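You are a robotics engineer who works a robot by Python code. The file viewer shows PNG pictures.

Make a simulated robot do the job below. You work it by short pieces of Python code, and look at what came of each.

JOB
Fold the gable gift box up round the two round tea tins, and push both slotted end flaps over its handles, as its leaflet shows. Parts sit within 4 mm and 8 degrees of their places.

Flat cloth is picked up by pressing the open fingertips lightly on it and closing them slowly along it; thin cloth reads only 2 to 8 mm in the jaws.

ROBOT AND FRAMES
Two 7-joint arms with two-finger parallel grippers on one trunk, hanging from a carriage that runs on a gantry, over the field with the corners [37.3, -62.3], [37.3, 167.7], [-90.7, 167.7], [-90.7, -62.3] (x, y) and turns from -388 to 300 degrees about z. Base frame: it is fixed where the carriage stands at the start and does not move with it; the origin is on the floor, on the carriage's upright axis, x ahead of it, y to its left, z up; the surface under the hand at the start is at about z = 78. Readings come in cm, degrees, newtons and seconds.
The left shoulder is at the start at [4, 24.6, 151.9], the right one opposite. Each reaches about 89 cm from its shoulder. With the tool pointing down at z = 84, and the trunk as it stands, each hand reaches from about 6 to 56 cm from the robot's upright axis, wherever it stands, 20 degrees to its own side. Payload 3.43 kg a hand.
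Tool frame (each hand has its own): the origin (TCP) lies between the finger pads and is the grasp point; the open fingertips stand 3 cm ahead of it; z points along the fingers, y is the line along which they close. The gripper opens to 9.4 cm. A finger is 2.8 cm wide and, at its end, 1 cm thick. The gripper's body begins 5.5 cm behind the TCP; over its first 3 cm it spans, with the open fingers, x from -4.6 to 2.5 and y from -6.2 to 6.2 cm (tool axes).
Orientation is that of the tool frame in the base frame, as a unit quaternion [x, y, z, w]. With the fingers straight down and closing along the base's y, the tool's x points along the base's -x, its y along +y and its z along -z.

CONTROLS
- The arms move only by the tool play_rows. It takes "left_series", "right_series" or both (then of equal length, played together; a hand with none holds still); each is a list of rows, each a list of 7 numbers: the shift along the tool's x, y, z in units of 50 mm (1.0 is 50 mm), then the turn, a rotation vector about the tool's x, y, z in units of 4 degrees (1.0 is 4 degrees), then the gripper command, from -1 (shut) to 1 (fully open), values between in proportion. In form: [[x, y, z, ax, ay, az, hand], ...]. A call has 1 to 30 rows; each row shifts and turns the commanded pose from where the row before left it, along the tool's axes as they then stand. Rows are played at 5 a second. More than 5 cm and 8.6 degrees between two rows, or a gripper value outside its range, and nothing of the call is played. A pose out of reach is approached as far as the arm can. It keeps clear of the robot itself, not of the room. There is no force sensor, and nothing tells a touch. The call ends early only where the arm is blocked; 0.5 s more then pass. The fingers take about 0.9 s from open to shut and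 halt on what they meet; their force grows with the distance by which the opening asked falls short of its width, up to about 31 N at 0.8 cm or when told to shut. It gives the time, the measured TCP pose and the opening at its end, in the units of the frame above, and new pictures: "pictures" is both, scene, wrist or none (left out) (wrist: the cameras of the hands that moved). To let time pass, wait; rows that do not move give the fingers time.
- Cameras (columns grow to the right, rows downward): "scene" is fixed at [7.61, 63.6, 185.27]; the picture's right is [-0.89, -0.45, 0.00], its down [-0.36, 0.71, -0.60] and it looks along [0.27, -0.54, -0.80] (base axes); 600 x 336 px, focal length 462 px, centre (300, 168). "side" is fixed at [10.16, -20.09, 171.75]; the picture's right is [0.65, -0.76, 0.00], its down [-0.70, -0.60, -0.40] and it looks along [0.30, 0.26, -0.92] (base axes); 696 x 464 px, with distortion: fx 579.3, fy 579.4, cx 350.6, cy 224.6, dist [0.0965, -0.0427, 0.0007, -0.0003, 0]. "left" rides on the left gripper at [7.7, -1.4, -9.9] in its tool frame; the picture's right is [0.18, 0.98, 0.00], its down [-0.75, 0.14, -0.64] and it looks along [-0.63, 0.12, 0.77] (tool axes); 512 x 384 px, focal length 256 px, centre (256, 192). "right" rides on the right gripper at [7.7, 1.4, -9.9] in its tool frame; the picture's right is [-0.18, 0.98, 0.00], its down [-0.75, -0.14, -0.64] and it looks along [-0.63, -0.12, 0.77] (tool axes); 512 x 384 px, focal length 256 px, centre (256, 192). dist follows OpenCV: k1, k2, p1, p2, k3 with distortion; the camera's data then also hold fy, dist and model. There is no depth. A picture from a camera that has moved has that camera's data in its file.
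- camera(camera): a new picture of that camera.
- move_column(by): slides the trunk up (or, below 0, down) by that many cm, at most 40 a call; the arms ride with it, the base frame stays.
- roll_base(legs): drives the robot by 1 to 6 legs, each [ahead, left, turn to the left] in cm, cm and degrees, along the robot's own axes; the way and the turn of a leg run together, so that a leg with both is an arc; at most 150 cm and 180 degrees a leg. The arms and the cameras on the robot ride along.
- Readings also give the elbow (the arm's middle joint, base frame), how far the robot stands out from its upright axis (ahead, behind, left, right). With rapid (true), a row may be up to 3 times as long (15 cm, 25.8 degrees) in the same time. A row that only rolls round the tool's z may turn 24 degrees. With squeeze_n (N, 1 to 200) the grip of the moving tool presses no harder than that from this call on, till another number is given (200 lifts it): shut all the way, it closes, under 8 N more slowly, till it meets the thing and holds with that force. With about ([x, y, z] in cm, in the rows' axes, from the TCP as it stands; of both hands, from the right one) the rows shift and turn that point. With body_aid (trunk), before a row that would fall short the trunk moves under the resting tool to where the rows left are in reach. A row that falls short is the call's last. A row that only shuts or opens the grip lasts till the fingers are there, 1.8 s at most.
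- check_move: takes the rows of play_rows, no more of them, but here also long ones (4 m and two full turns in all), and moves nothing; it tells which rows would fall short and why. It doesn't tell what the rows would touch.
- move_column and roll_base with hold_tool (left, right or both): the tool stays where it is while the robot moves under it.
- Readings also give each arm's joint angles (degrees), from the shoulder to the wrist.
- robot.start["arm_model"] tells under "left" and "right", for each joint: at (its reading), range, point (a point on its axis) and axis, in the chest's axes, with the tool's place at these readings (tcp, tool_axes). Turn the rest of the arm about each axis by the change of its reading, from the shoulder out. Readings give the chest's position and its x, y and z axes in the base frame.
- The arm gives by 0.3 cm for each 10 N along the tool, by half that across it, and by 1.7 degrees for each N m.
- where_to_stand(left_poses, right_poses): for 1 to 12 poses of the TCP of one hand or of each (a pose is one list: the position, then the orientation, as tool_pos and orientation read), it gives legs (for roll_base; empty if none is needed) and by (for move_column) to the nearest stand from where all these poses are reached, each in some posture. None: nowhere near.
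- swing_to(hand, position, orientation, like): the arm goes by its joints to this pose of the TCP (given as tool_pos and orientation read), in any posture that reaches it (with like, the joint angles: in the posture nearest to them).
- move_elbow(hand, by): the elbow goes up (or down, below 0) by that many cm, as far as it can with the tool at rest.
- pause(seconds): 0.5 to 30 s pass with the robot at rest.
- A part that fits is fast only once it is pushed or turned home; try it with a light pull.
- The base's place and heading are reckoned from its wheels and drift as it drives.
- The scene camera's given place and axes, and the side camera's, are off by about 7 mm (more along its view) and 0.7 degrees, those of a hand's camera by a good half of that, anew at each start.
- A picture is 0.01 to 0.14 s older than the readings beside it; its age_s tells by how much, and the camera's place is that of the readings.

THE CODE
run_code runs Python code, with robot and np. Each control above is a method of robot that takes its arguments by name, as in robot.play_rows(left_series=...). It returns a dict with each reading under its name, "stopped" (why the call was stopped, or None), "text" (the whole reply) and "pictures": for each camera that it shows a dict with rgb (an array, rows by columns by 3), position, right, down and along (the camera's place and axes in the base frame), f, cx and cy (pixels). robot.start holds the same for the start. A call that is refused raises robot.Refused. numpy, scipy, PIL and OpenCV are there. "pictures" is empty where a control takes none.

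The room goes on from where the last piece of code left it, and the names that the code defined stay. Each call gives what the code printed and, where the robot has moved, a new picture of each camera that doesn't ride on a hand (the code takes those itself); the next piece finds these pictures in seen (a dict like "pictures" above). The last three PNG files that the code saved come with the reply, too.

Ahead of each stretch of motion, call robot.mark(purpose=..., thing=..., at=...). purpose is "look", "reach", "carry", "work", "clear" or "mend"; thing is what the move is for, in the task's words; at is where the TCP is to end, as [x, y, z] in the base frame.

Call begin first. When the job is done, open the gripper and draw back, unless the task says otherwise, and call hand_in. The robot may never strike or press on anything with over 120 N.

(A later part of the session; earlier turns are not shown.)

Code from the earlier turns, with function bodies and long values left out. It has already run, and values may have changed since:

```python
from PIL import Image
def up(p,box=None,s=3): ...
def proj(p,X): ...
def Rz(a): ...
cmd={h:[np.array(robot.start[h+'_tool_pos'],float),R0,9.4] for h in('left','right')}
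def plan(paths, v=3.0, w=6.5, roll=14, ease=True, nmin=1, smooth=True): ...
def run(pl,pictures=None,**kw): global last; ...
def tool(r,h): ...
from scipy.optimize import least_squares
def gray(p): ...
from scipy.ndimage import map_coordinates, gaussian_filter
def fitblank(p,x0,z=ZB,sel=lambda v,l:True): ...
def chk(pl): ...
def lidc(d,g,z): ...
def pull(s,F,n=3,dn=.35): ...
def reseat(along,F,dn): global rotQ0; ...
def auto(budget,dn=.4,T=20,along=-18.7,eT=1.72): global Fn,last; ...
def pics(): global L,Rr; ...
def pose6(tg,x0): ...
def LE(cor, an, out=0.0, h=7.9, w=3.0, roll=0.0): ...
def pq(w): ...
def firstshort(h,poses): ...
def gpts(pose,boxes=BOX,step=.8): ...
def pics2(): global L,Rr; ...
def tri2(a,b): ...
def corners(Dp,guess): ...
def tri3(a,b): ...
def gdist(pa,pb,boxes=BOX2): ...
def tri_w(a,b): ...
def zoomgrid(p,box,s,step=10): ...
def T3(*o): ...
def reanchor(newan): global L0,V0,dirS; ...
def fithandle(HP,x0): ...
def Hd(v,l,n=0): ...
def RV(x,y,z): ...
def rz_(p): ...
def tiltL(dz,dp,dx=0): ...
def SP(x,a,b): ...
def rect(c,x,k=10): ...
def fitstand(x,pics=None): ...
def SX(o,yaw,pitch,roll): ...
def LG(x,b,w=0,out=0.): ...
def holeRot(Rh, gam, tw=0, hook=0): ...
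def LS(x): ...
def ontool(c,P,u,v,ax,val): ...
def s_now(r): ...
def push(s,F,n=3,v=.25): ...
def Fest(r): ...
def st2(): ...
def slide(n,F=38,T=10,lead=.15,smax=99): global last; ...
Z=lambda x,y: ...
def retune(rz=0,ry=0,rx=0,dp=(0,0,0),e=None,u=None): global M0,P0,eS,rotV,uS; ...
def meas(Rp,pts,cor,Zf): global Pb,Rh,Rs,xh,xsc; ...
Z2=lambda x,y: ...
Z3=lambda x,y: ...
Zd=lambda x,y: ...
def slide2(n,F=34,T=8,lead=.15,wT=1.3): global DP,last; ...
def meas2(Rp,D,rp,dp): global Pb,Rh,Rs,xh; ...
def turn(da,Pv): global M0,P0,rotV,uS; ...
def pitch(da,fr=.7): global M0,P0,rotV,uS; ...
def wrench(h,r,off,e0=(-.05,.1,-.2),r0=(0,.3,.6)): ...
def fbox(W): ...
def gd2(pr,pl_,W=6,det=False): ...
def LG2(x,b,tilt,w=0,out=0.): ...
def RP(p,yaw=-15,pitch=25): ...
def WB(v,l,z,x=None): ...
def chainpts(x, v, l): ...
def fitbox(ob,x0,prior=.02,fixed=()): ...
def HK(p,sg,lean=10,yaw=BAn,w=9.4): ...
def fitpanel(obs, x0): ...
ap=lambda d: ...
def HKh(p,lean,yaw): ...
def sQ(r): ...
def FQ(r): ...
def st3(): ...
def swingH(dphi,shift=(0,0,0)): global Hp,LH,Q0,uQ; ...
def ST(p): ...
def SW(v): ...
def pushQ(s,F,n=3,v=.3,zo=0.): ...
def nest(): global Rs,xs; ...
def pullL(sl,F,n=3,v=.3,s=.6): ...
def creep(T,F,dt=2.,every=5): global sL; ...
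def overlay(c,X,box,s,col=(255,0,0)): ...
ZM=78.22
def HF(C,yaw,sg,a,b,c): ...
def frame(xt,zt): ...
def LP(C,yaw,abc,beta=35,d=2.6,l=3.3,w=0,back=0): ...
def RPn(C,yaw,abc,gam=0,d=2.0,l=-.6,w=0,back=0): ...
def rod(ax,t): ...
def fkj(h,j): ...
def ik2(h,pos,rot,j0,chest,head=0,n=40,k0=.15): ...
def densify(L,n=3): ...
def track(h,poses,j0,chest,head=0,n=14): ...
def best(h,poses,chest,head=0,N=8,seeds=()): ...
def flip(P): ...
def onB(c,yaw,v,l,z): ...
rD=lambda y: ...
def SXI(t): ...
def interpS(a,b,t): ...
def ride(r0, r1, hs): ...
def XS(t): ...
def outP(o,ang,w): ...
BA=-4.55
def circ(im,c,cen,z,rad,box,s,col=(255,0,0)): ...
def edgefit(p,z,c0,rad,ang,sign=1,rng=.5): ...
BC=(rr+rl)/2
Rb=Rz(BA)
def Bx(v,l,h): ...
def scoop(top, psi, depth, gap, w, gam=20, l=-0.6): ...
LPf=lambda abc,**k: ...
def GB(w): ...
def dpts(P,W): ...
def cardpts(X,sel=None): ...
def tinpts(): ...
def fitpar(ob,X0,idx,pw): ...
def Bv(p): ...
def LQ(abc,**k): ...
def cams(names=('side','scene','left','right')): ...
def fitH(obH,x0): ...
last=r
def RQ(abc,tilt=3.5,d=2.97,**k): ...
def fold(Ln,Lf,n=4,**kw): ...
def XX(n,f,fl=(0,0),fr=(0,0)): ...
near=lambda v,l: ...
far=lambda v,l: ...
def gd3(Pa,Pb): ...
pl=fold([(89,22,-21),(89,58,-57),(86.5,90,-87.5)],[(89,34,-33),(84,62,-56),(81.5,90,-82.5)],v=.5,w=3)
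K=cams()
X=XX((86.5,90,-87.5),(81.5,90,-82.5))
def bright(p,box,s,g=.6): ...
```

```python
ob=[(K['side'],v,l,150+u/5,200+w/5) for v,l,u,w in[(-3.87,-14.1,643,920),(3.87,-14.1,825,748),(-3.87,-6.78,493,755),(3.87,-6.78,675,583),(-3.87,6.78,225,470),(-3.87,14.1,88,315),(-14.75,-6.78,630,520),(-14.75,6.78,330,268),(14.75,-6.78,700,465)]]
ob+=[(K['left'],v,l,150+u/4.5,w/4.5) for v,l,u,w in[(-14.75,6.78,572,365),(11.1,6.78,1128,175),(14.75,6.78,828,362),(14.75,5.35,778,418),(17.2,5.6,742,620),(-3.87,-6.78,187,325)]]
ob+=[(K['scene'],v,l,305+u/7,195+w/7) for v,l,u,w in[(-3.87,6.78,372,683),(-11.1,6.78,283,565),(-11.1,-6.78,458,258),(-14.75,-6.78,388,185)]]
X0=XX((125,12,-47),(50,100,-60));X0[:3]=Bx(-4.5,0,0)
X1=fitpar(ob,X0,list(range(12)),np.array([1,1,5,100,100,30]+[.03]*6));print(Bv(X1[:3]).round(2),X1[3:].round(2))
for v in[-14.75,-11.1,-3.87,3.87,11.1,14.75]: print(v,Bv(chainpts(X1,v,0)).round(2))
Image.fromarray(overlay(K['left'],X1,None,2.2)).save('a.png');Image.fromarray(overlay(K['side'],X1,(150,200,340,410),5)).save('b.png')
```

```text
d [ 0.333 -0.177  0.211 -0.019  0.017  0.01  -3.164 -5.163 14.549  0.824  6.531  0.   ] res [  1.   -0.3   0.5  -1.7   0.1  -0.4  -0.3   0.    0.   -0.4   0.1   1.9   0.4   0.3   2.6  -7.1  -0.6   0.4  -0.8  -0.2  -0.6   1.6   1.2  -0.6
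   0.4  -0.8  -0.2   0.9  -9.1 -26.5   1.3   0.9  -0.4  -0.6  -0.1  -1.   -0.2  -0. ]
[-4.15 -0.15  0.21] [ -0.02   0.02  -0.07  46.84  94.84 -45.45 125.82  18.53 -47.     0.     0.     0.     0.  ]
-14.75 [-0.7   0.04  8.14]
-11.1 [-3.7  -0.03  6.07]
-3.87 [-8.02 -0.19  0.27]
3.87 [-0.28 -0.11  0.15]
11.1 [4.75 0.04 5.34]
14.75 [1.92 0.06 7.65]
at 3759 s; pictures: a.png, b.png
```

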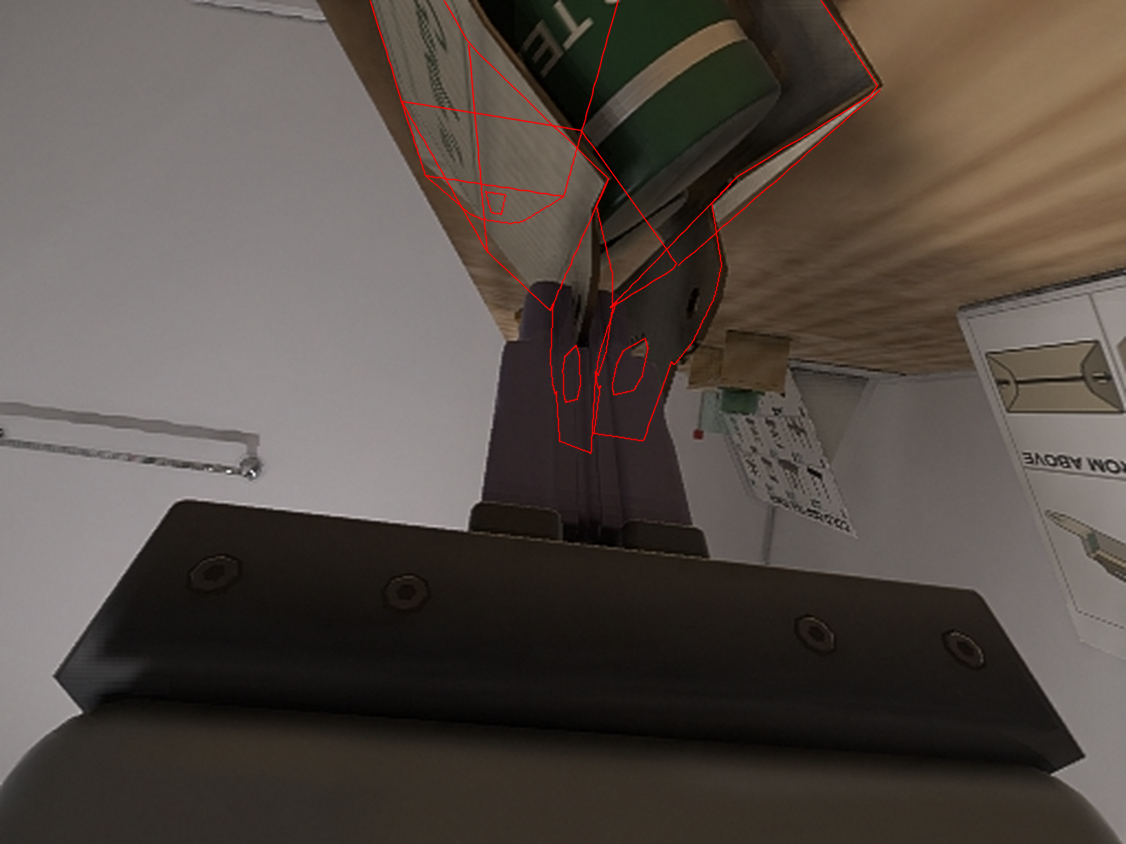

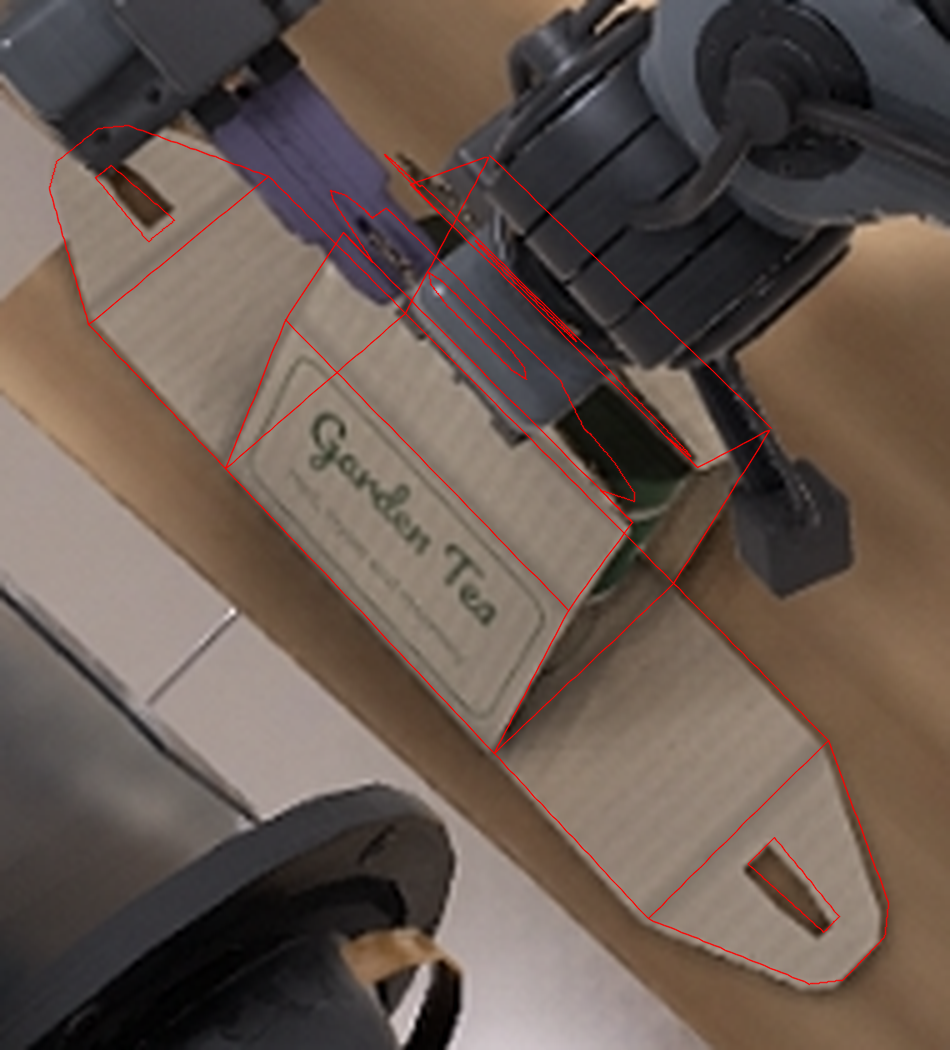

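```python
vh=Rb.apply([1,0,0])
def sh(P,s): return [P[0]+s*vh,P[1],P[2]]
Ln=[(122,18,-50),(108,22,-40),(92,25,-27),(78,25,-15)];Lf=[(50,88,-48),(56,76,-42),(62,64,-36),(66,54,-30)]
S_=[-4.15,-4.0,-3.6,-3.0]
for n,f,s in zip(Ln,Lf,S_): print(Bv(HF(BC,BA,-1,*n)[0]+s*vh).round(1),Bv(HF(BC,BA,1,*f)[0]+s*vh).round(1))
pl=plan({'left':[sh(LQ(n),s) for n,s in zip(Ln,S_)],'right':[sh(RQ(f),s) for f,s in zip(Lf,S_)]},v=.35,w=2)
print(min(gd3(a,b) for a,b in zip(pl['left'][::3],pl['right'][::3])))
if chk(pl):
    robot.mark(purpose='mend',thing='long walls of the box',at=pl['left'][-1][0].tolist())
    r=run(pl);K=cams();X=XX(Ln[-1],Lf[-1]);X[:3]+=S_[-1]*vh
    Image.fromarray(overlay(K['side'],X,(130,160,410,400),4)).save('a.png');Image.fromarray(overlay(K['right'],X,None,2.2)).save('b.png');Image.fromarray(overlay(K['left'],X,None,2.2)).save('c.png')
```

```text
[-1.4  0.   8.5] [1.7 0.  8. ]
[-3.3 -0.   9.7] [1.5 0.  8.7]
[-5.6  0.  10.5] [ 1.5 -0.   9.3]
[-7.6 -0.  10.6] [ 2.  -0.   9.8]
1.593958452623907
25 every row is in reach
left [15.38 16.82 93.51] err [0.142  0.126  0.1359] rot err [-0.4 -0.2 -0.2] w 0.18 j [17.9, 72.5, -81.4, 135.3, -20.6, -8.4, 18.0]
right [24.64  8.87 93.81] err [0.0735 0.0742 0.0378] rot err [ 0.1 -0.2 -0.1] w 0.12 j [64.4, 20.7, -100.8, 121.4, -62.1, -31.0, 94.5]
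t 3764.6 stopped None chest [0.28, 5.7, 135.83]
at 3765 s; pictures: scene, side, a.png, b.png, c.png
```

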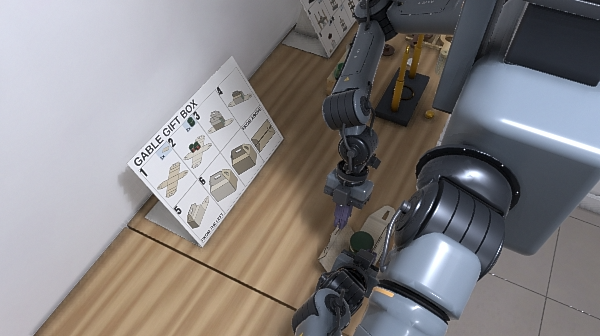

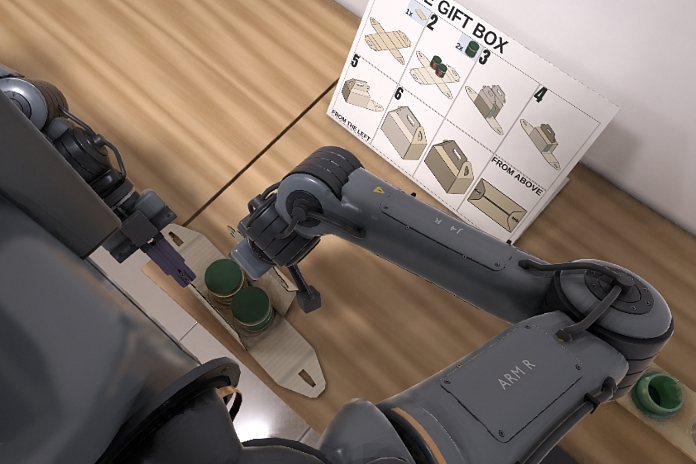

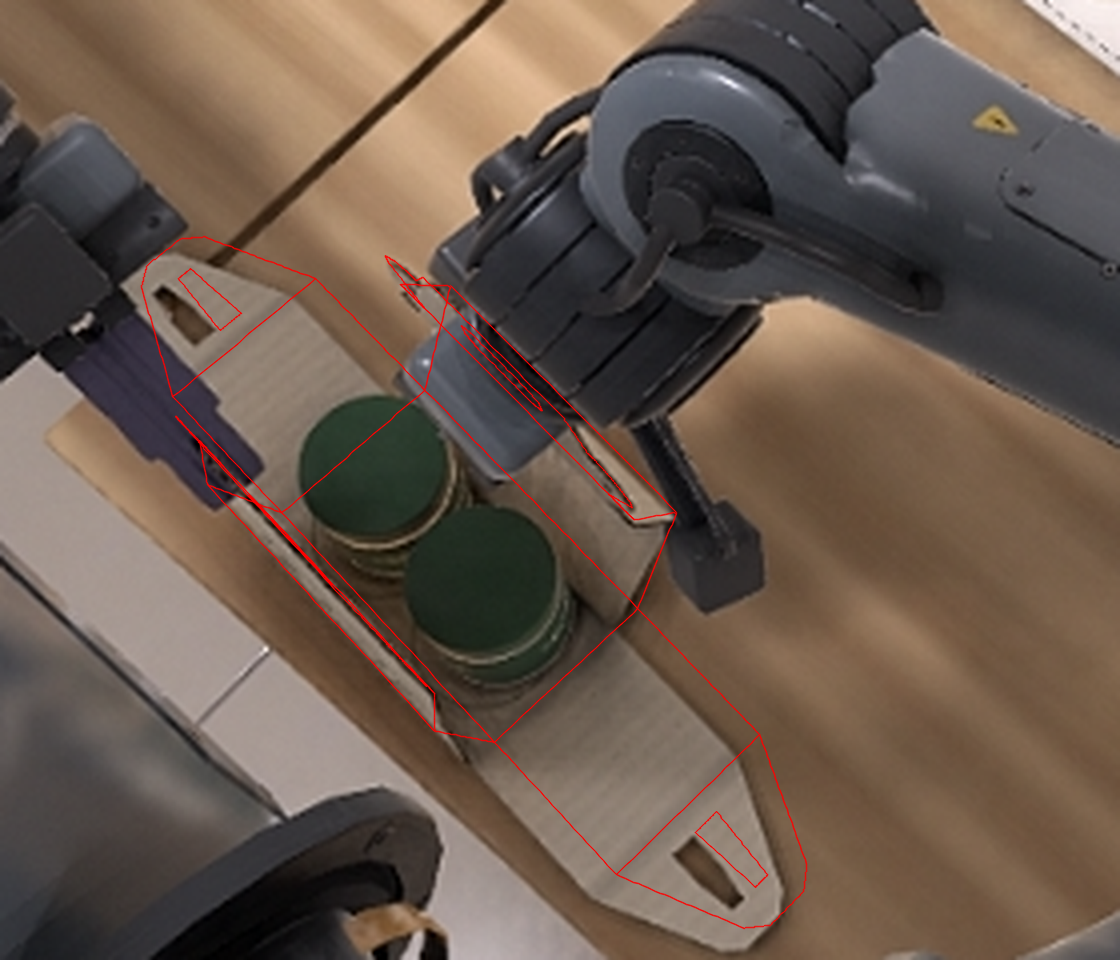

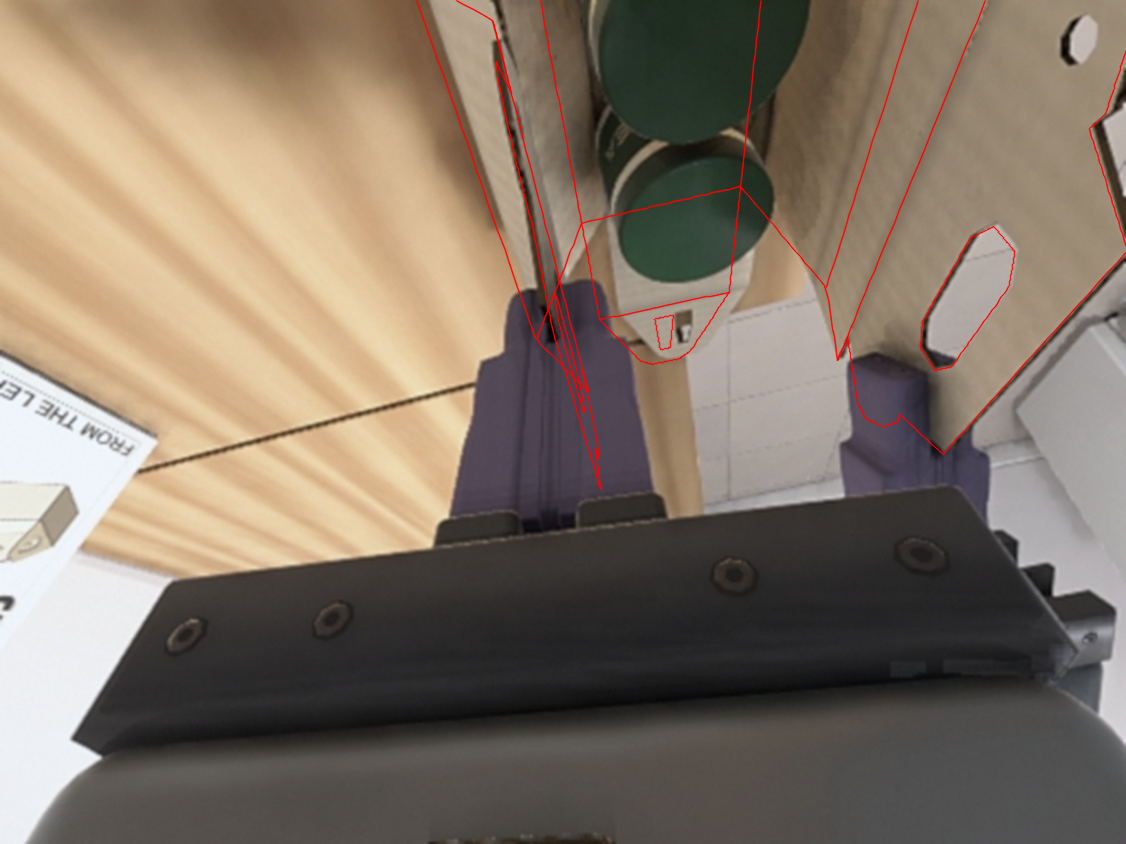

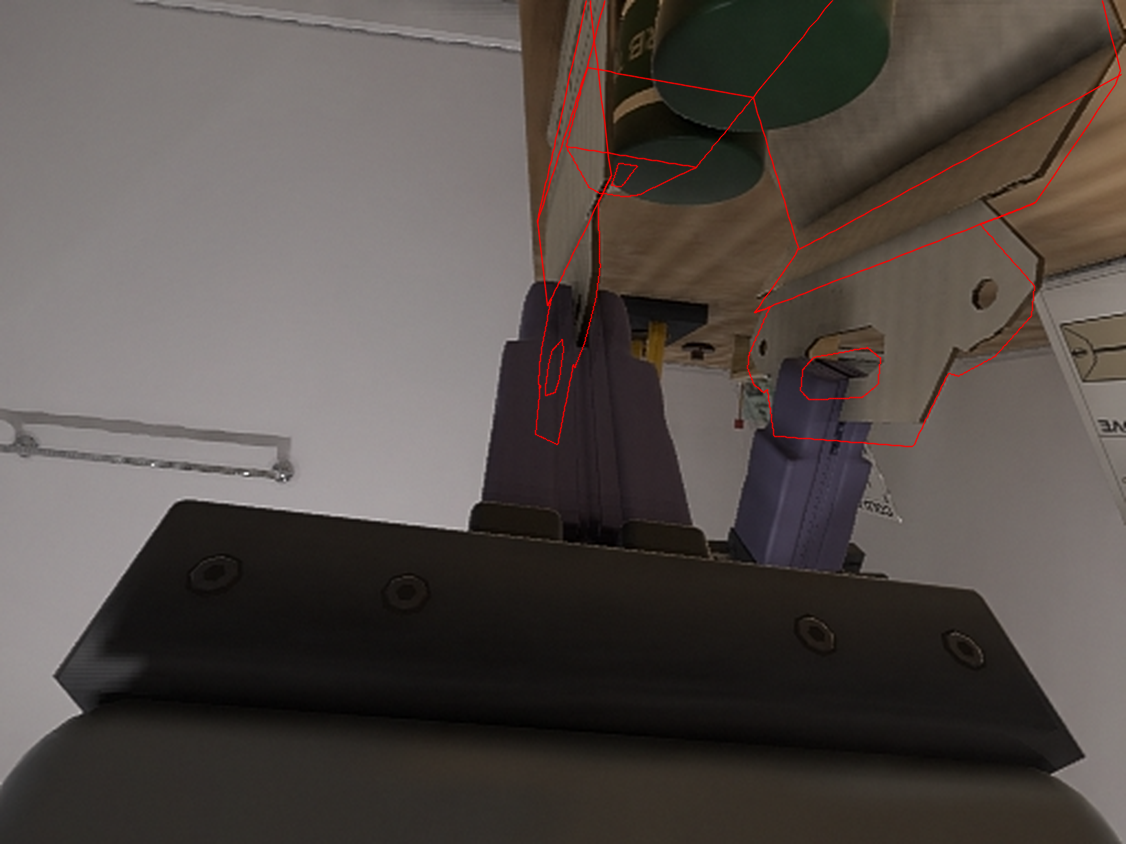

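```python
def basefit(K,guess,sel=lambda v,l:abs(v)<3.95 and abs(l)>7.5):
    x=np.array(guess,float)
    for i in range(2): x=fitblank(K['side'],x,sel=sel)
    return x
x=basefit(K,[*Bx(-4.15,-.1,0)[:2],BA],sel=lambda v,l:abs(v)<3.95 and (l<-7.5 or (l>10 and v>0)));print(x,Bv([*x[:2],ZM]))
for g in(1,-1):
    c=lidc(K['side'],onB(x,x[2],.7,g*3.23,0),83.95);print(c,Rz(-x[2]).apply([*(c[:2]-x[:2]),0]).round(2))
ob=[(K['left'],v,l,u/2.2,w/2.2) for v,l,u,w in[(17.2,5.6,985,294),(17.2,-5.6,763,348),(20.35,3.85,921,422),(18.4,4.82,952,347),(14.75,5.35,983,200),(14.75,6.78,1044,173),(11.1,6.78,1117,38),(11.1,-6.78,803,228)]]
X=XX((85,25,-20),(58,60,-28));X[:2]=x[:2];X[5]=np.radians(x[2])
X1=fitpar(ob,X,[6,7,8],np.array([.03]*3));print(X1[6:9])
p,q=tool(last,'right');print('tip',Bv(p+q.apply([0,0,3])),'handle base',Bv(chainpts(X1,14.75,0)),'top',Bv(chainpts(X1,20.35,0)))
im=overlay(K['side'],X1,(150,200,340,410),5);Image.fromarray(im).save('a.png')
```

```text
[18.3707 10.906  -4.5897] [-4.267  -0.0139  0.    ]
[19.6083 14.0157  3.0991] [0.98 3.2  0.  ]
[19.1295  7.7316  2.9585] [ 1.01 -3.1   0.  ]
d [-3.507  3.88  -0.936] res [-0.1  0.1  0.7  0.  -0.9  0.2  1.   0.1  1.  -1.1 -1.3  0.   2.9  2.3 -1.6  2.7]
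[ 54.4929  63.8796 -28.9364]
tip [ 1.9835 -0.5158 12.7771] handle base [ 2.0677 -0.0183  9.0971] top [ 2.1228 -0.0184 14.6968]
at 3765 s; pictures: a.png
```

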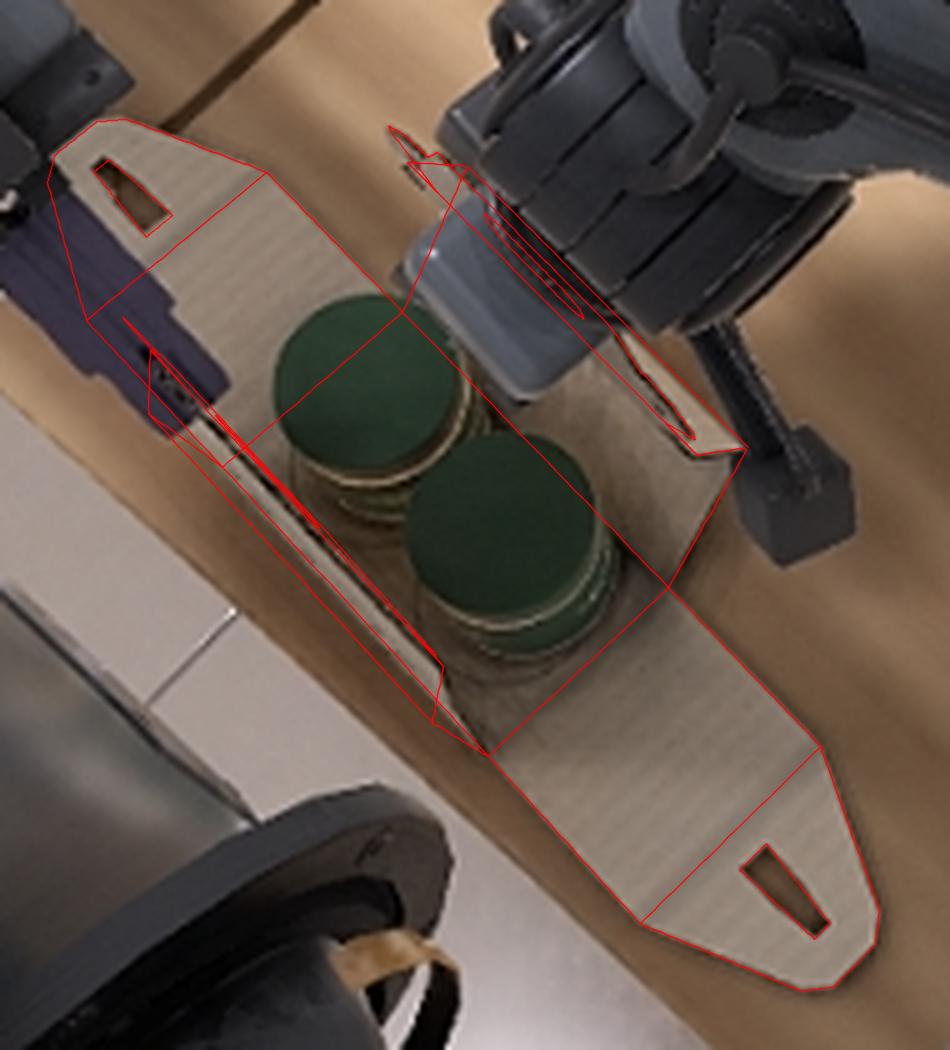

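```python
RQ0=RQ
RQ=lambda abc,**k:RQ0(abc,**{'d':3.68,'tilt':1.5,**k})
P=sh(RQ((54.5,64,-29)),-4.27);print(P[0]-cmd['right'][0],np.degrees((P[1]*cmd['right'][1].inv()).as_rotvec()))
Wp=np.array([[-4.27,86,22,-20,54.5,64,-29],[-2.8,70,22,-8,56,60,-27],[-1,48,18,0,58,58,-28],[0,25,10,0,62,62,-36],[0,2,2,0,70,64,-44]],float)
def foldS(Wp,n=4,**kw):
    D_=densify(Wp,n)[1:];return plan({'left':[sh(LQ(w[1:4]),w[0]) for w in D_],'right':[sh(RQ(w[4:7]),w[0]) for w in D_]},**kw)
pl=foldS(Wp,v=.9,w=3)
if chk(pl):
    robot.mark(purpose='mend',thing='long walls of the box',at=pl['left'][-1][0].tolist())
    r=run(pl);K=cams();X=XX(Wp[-1,1:4],Wp[-1,4:7])
    Image.fromarray(overlay(K['side'],X,(130,160,410,400),4)).save('a.png');Image.fromarray(overlay(K['right'],X,None,2.2)).save('b.png');Image.fromarray(overlay(K['scene'],X,(280,185,430,336),7)).save('c.png')
```

```text
[ 0.0942 -0.0075  0.0391] [-0.119  -1.4953  0.    ]
31 every row is in reach
left [ 3.7  17.75 79.07] err [-0.0305  0.1403  0.0272] rot err [-0.1 -0.1 -0.1] w 0.18 j [-19.0, 38.3, -88.5, 73.0, 57.0, 49.3, -57.7]
right [26.22  8.71 94.1 ] err [-0.1291  0.0561 -0.0379] rot err [-0.1  0.   0. ] w 0.12 j [65.1, 21.1, -100.5, 120.1, -61.9, -31.2, 92.5]
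t 3771.4 stopped None chest [0.2, 5.79, 136.1]
at 3771 s; pictures: scene, side, a.png, b.png, c.png
```

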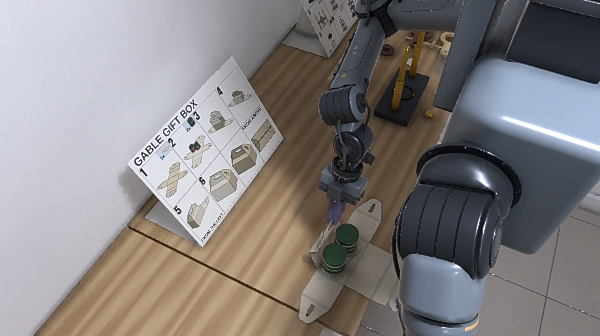

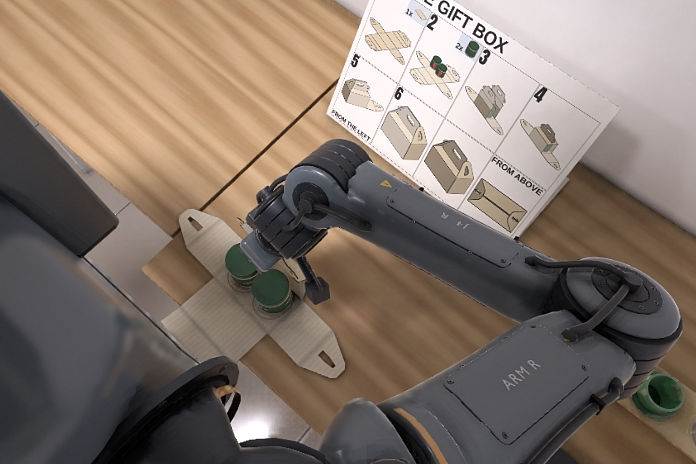

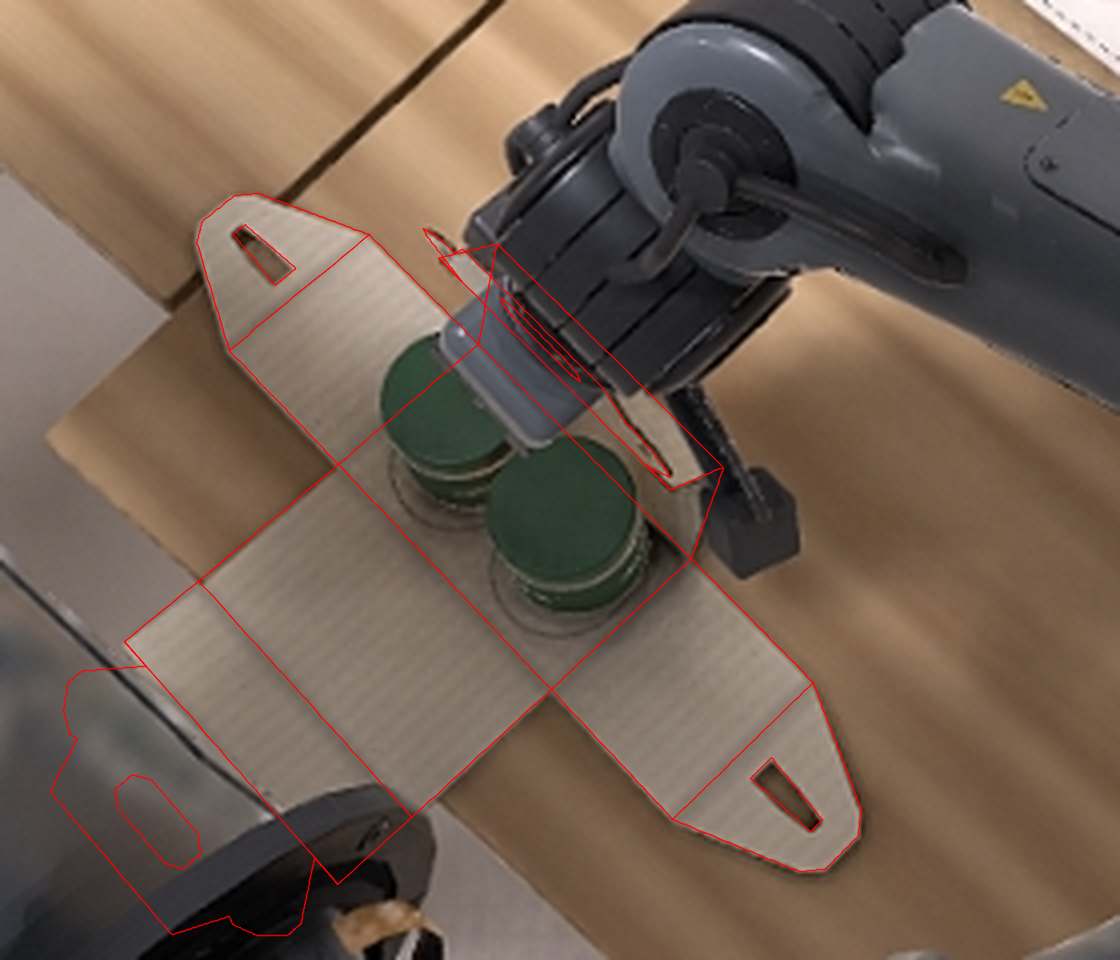

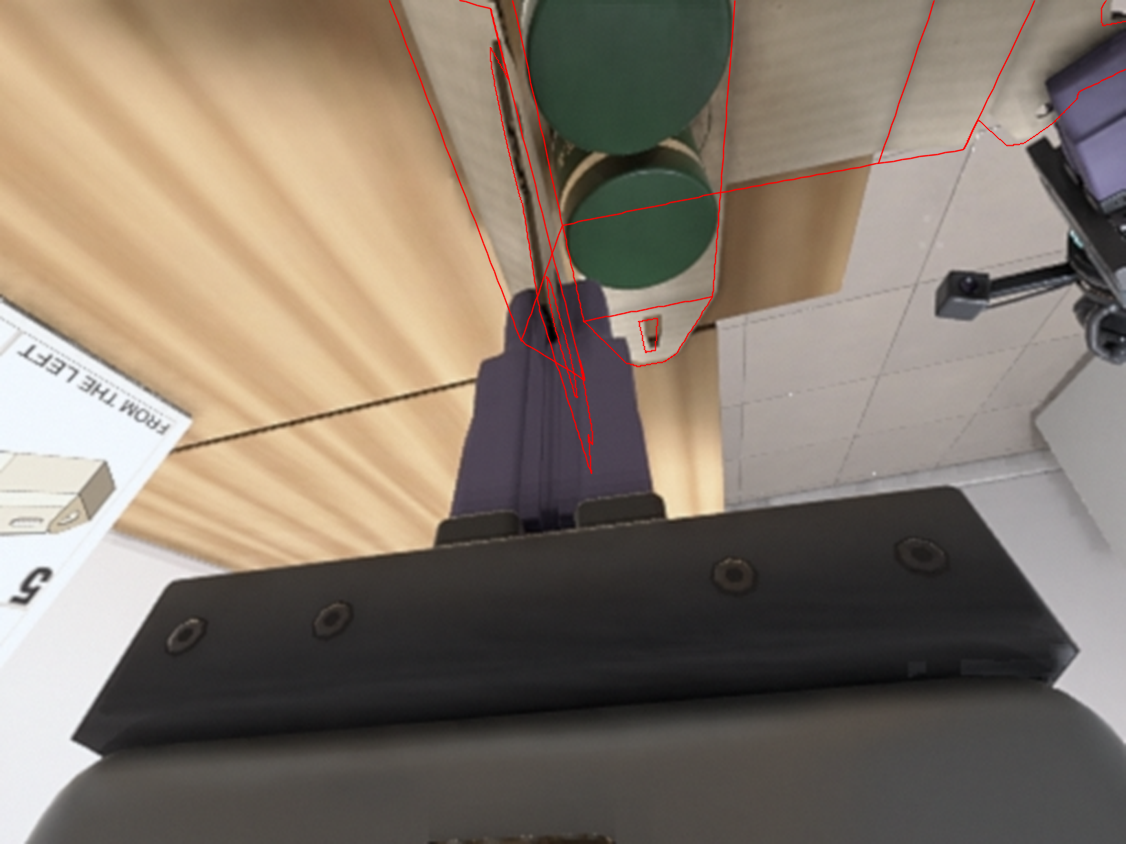

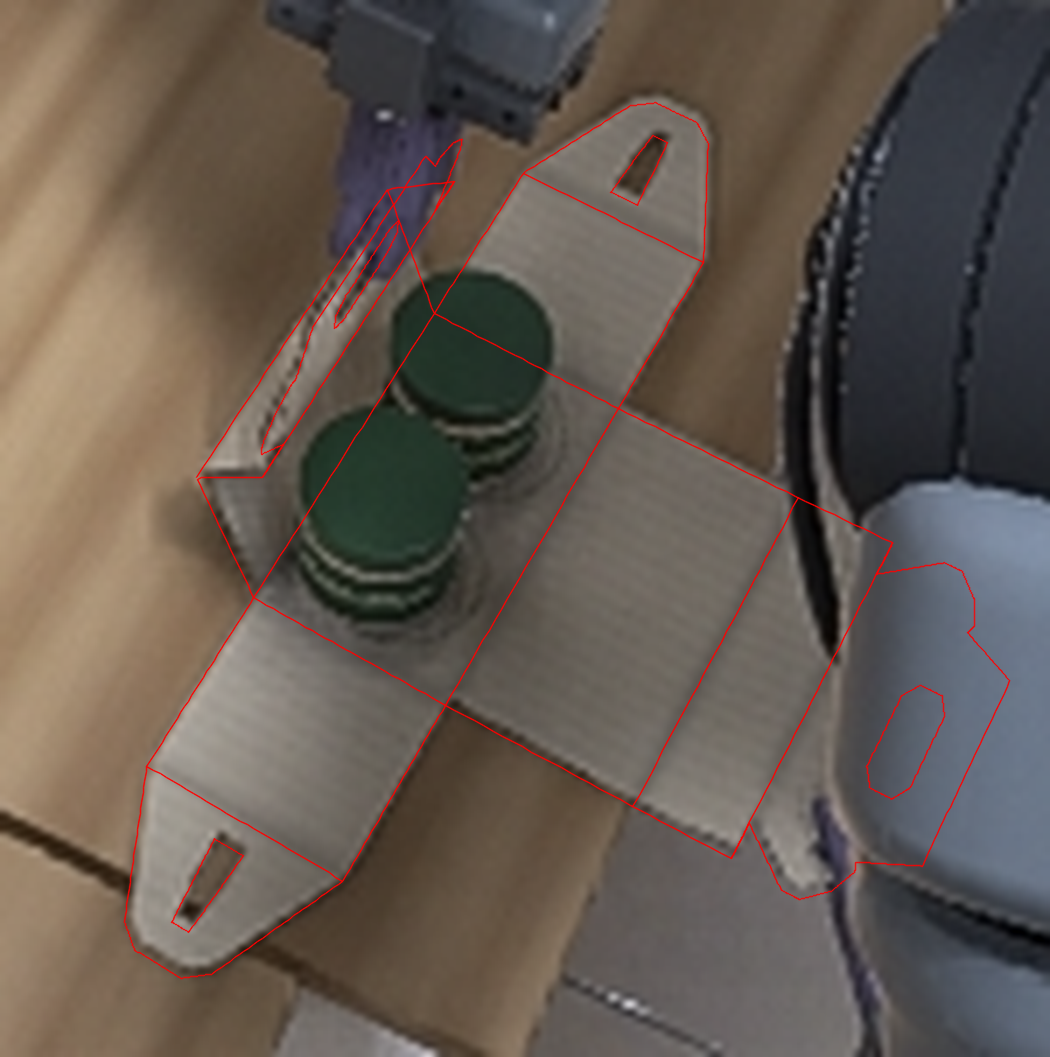

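```python
def lidarc(d,g,z,ang,rad=2.97,rng0=.7):
    gy=gaussian_filter(gray(d),.5);c=np.array(g[:2],float)
    for rg_ in(rng0,.45,.3):
        pts=[]
        for an in np.radians(np.arange(ang[0],ang[1],4)):
            dv=np.array([np.cos(an),np.sin(an)]);rs=rad+np.linspace(-rg_,rg_,41);W=np.c_[c+rs[:,None]*dv,np.full(41,z)];uv=proj(d,W)-.5
            v=np.gradient(map_coordinates(gy,[uv[:,1],uv[:,0]],order=1));pts.append(W[np.argmax(v),:2])
        pts=np.array(pts);s=least_squares(lambda x:np.linalg.norm(pts-x,axis=1)-rad,c,loss='cauchy',f_scale=.04);c=s.x
    return Bv([*c,ZM])[:2].round(2)
def tins(K,v):
    print('side L',lidarc(K['side'],Bx(v,3.2,0),83.95,(70,200)),'R',lidarc(K['side'],Bx(v,-3.1,0),83.95,(140,250)),'| scene L',lidarc(K['scene'],Bx(v,3.2,0),83.95,(150,250)),'R',lidarc(K['scene'],Bx(v,-3.1,0),83.95,(150,300)))
tins(K,1.0);print(Bv([*lidc(K['side'],Bx(1,-3.1,0),83.95)[:2],ZM]),Bv([*lidc(K['scene'],Bx(1,-3.1,0),83.95)[:2],ZM]),Bv([*lidc(K['scene'],Bx(1,3.2,0),83.95)[:2],ZM]))
pl=plan({'right':[RQ(f) for f in densify([(70,64,-44),(88,58,-56),(95,55,-60)],3)[1:]]},v=.4,w=2)
if chk(pl):
    robot.mark(purpose='mend',thing='tea tins',at=pl['right'][-1][0].tolist())
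    r=run(pl);K=cams();X=XX((2,2,0),(95,55,-60));tins(K,.5)
    Image.fromarray(overlay(K['side'],X,(180,220,340,360),7)).save('a.png');Image.fromarray(overlay(K['right'],X,None,2.2)).save('b.png');Image.fromarray(overlay(K['scene'],X,(300,205,390,305),10)).save('c.png')
```

```text
side L [0.86 3.31] R [ 0.87 -3.45] | scene L [0.92 3.45] R [ 0.99 -3.34]
[ 0.8632 -3.1946  0.    ] [ 0.8333 -3.1383  0.    ] [0.7209 3.2627 0.    ]
11 every row is in reach
left [ 3.69 17.67 79.12] err [-0.0405  0.0603  0.0772] rot err [-0.  -0.1 -0.3] w 0.18 j [-18.9, 38.7, -88.8, 73.7, 56.9, 48.9, -58.0]
right [22.58  9.03 93.83] err [-0.0524  0.0803  0.0842] rot err [-0.2 -0.   0. ] w 0.12 j [63.8, 19.0, -102.8, 123.8, -62.9, -36.1, 97.7]
t 3774.1 stopped None chest [0.34, 5.92, 135.97]
side L [0.06 3.17] R [ 0.36 -3.45] | scene L [0.51 3.11] R [ 0.55 -3.39]
at 3774 s; pictures: scene, side, a.png, b.png, c.png
```

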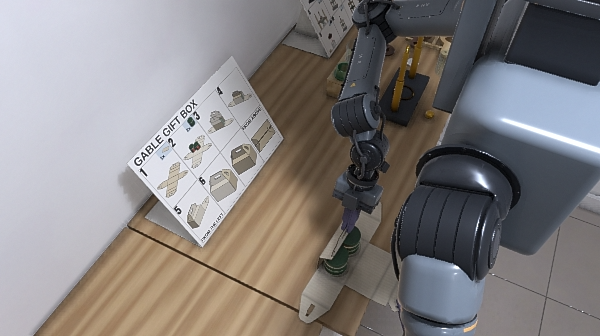

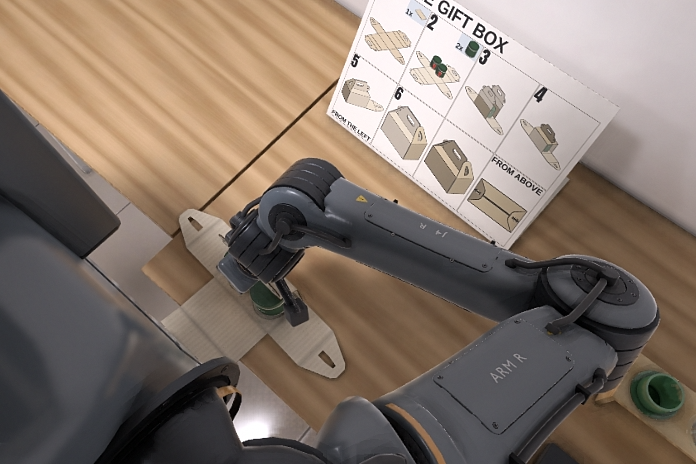

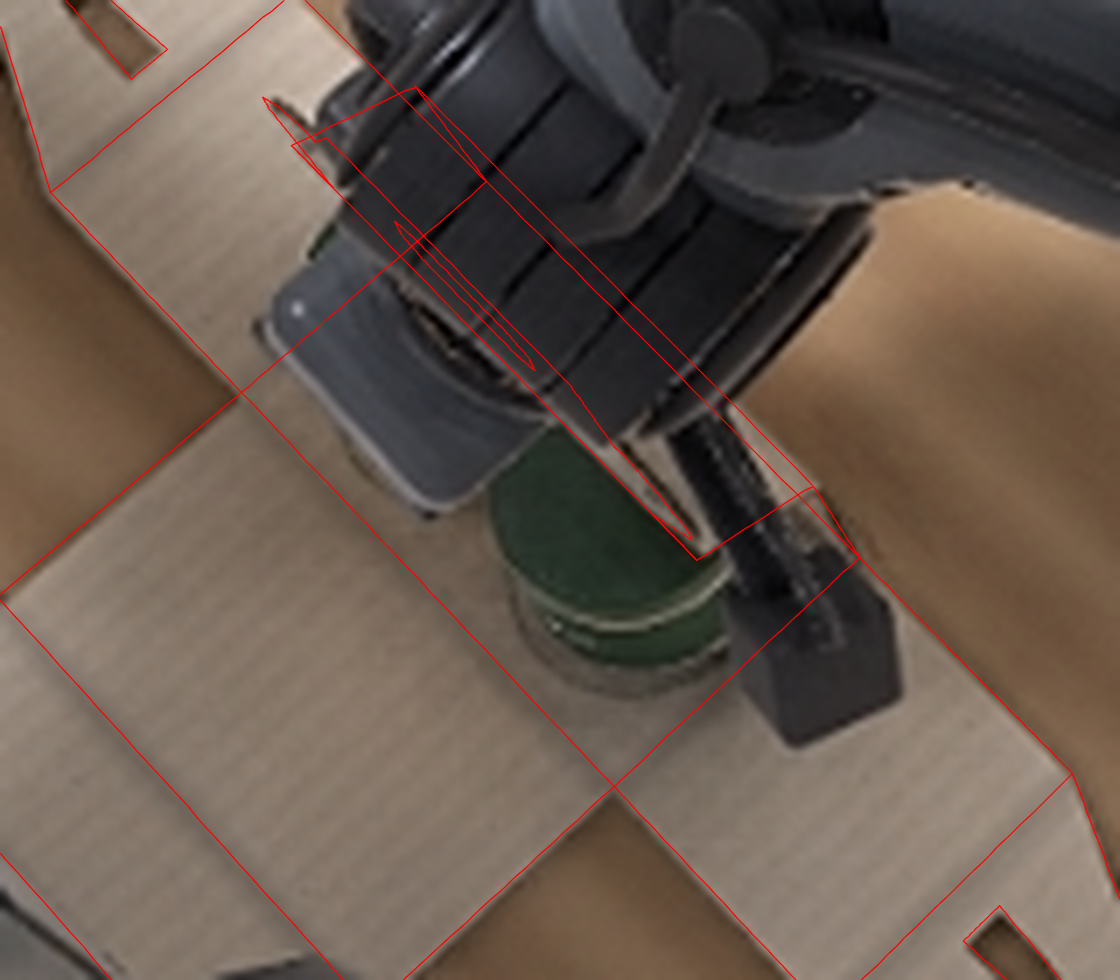

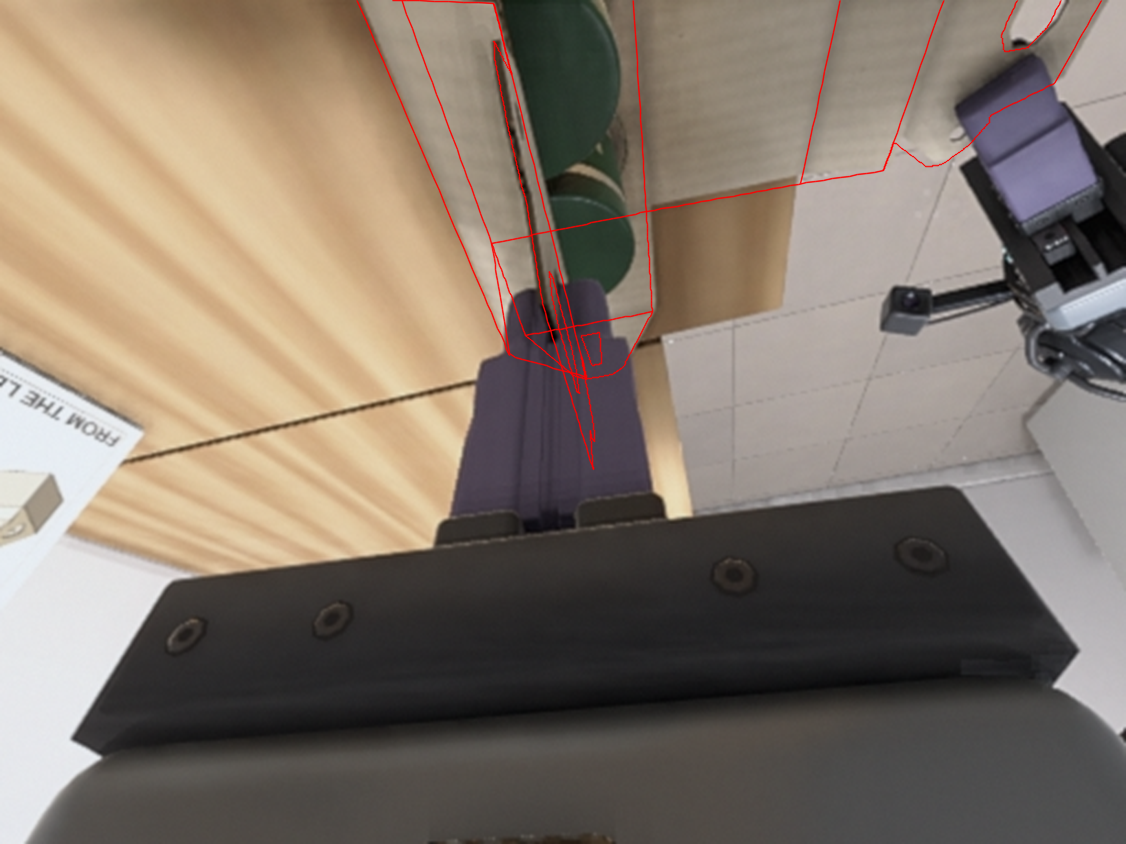

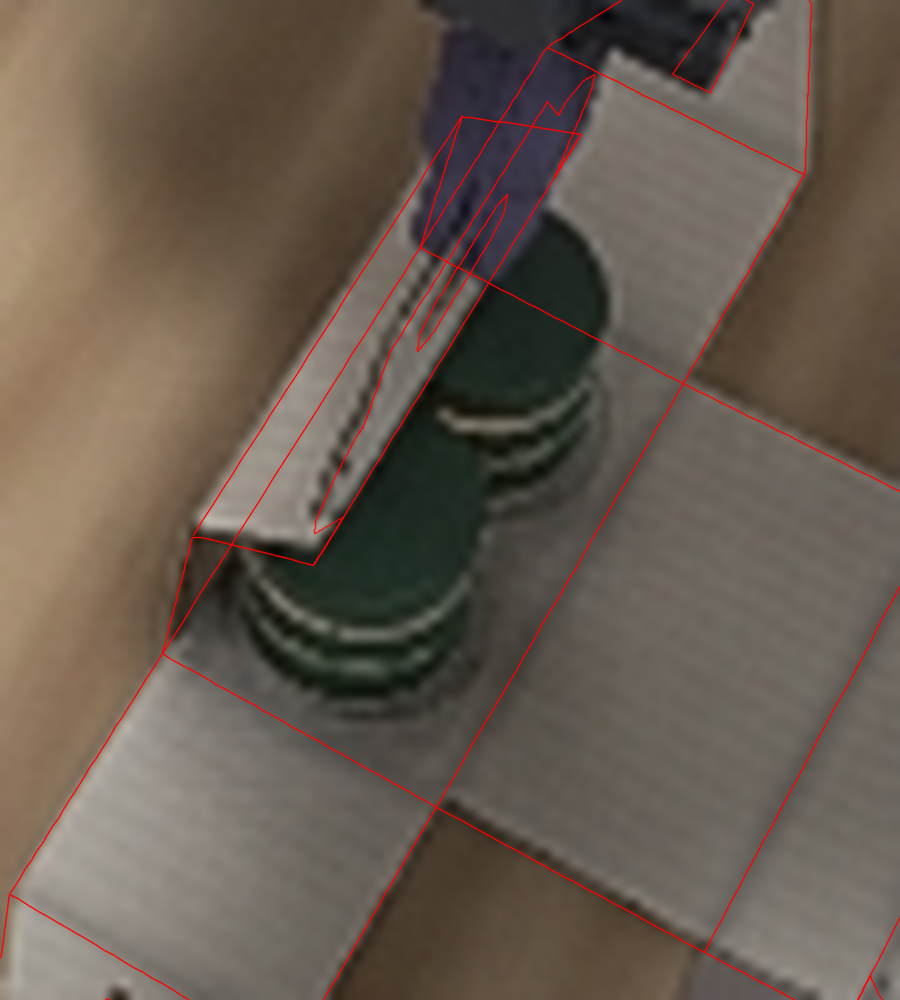

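```python
box=(240,280,300,330);im=bright(K['side'],box,18,.7)
for v,col in((0,(255,0,0)),(.5,(0,0,255)),(1.0,(0,255,255))): circ(im,K['side'],Bx(v,-3.2,0),78.33,2.95,box,18,col)
Image.fromarray(im).save('a.png')
box=(318,230,368,285);im=bright(K['scene'],box,18,.7)
for g in(1,-1):
  for v,col in((0,(255,0,0)),(.5,(0,0,255)),(1.0,(0,255,255))): circ(im,K['scene'],Bx(v,g*3.2,0),78.33,2.95,box,18,col)
Image.fromarray(im).save('b.png');Image.fromarray(bright(K['left'],(200,0,420,130),5)).save('c.png')
```

```text
at 3774 s; pictures: a.png, b.png, c.png
```

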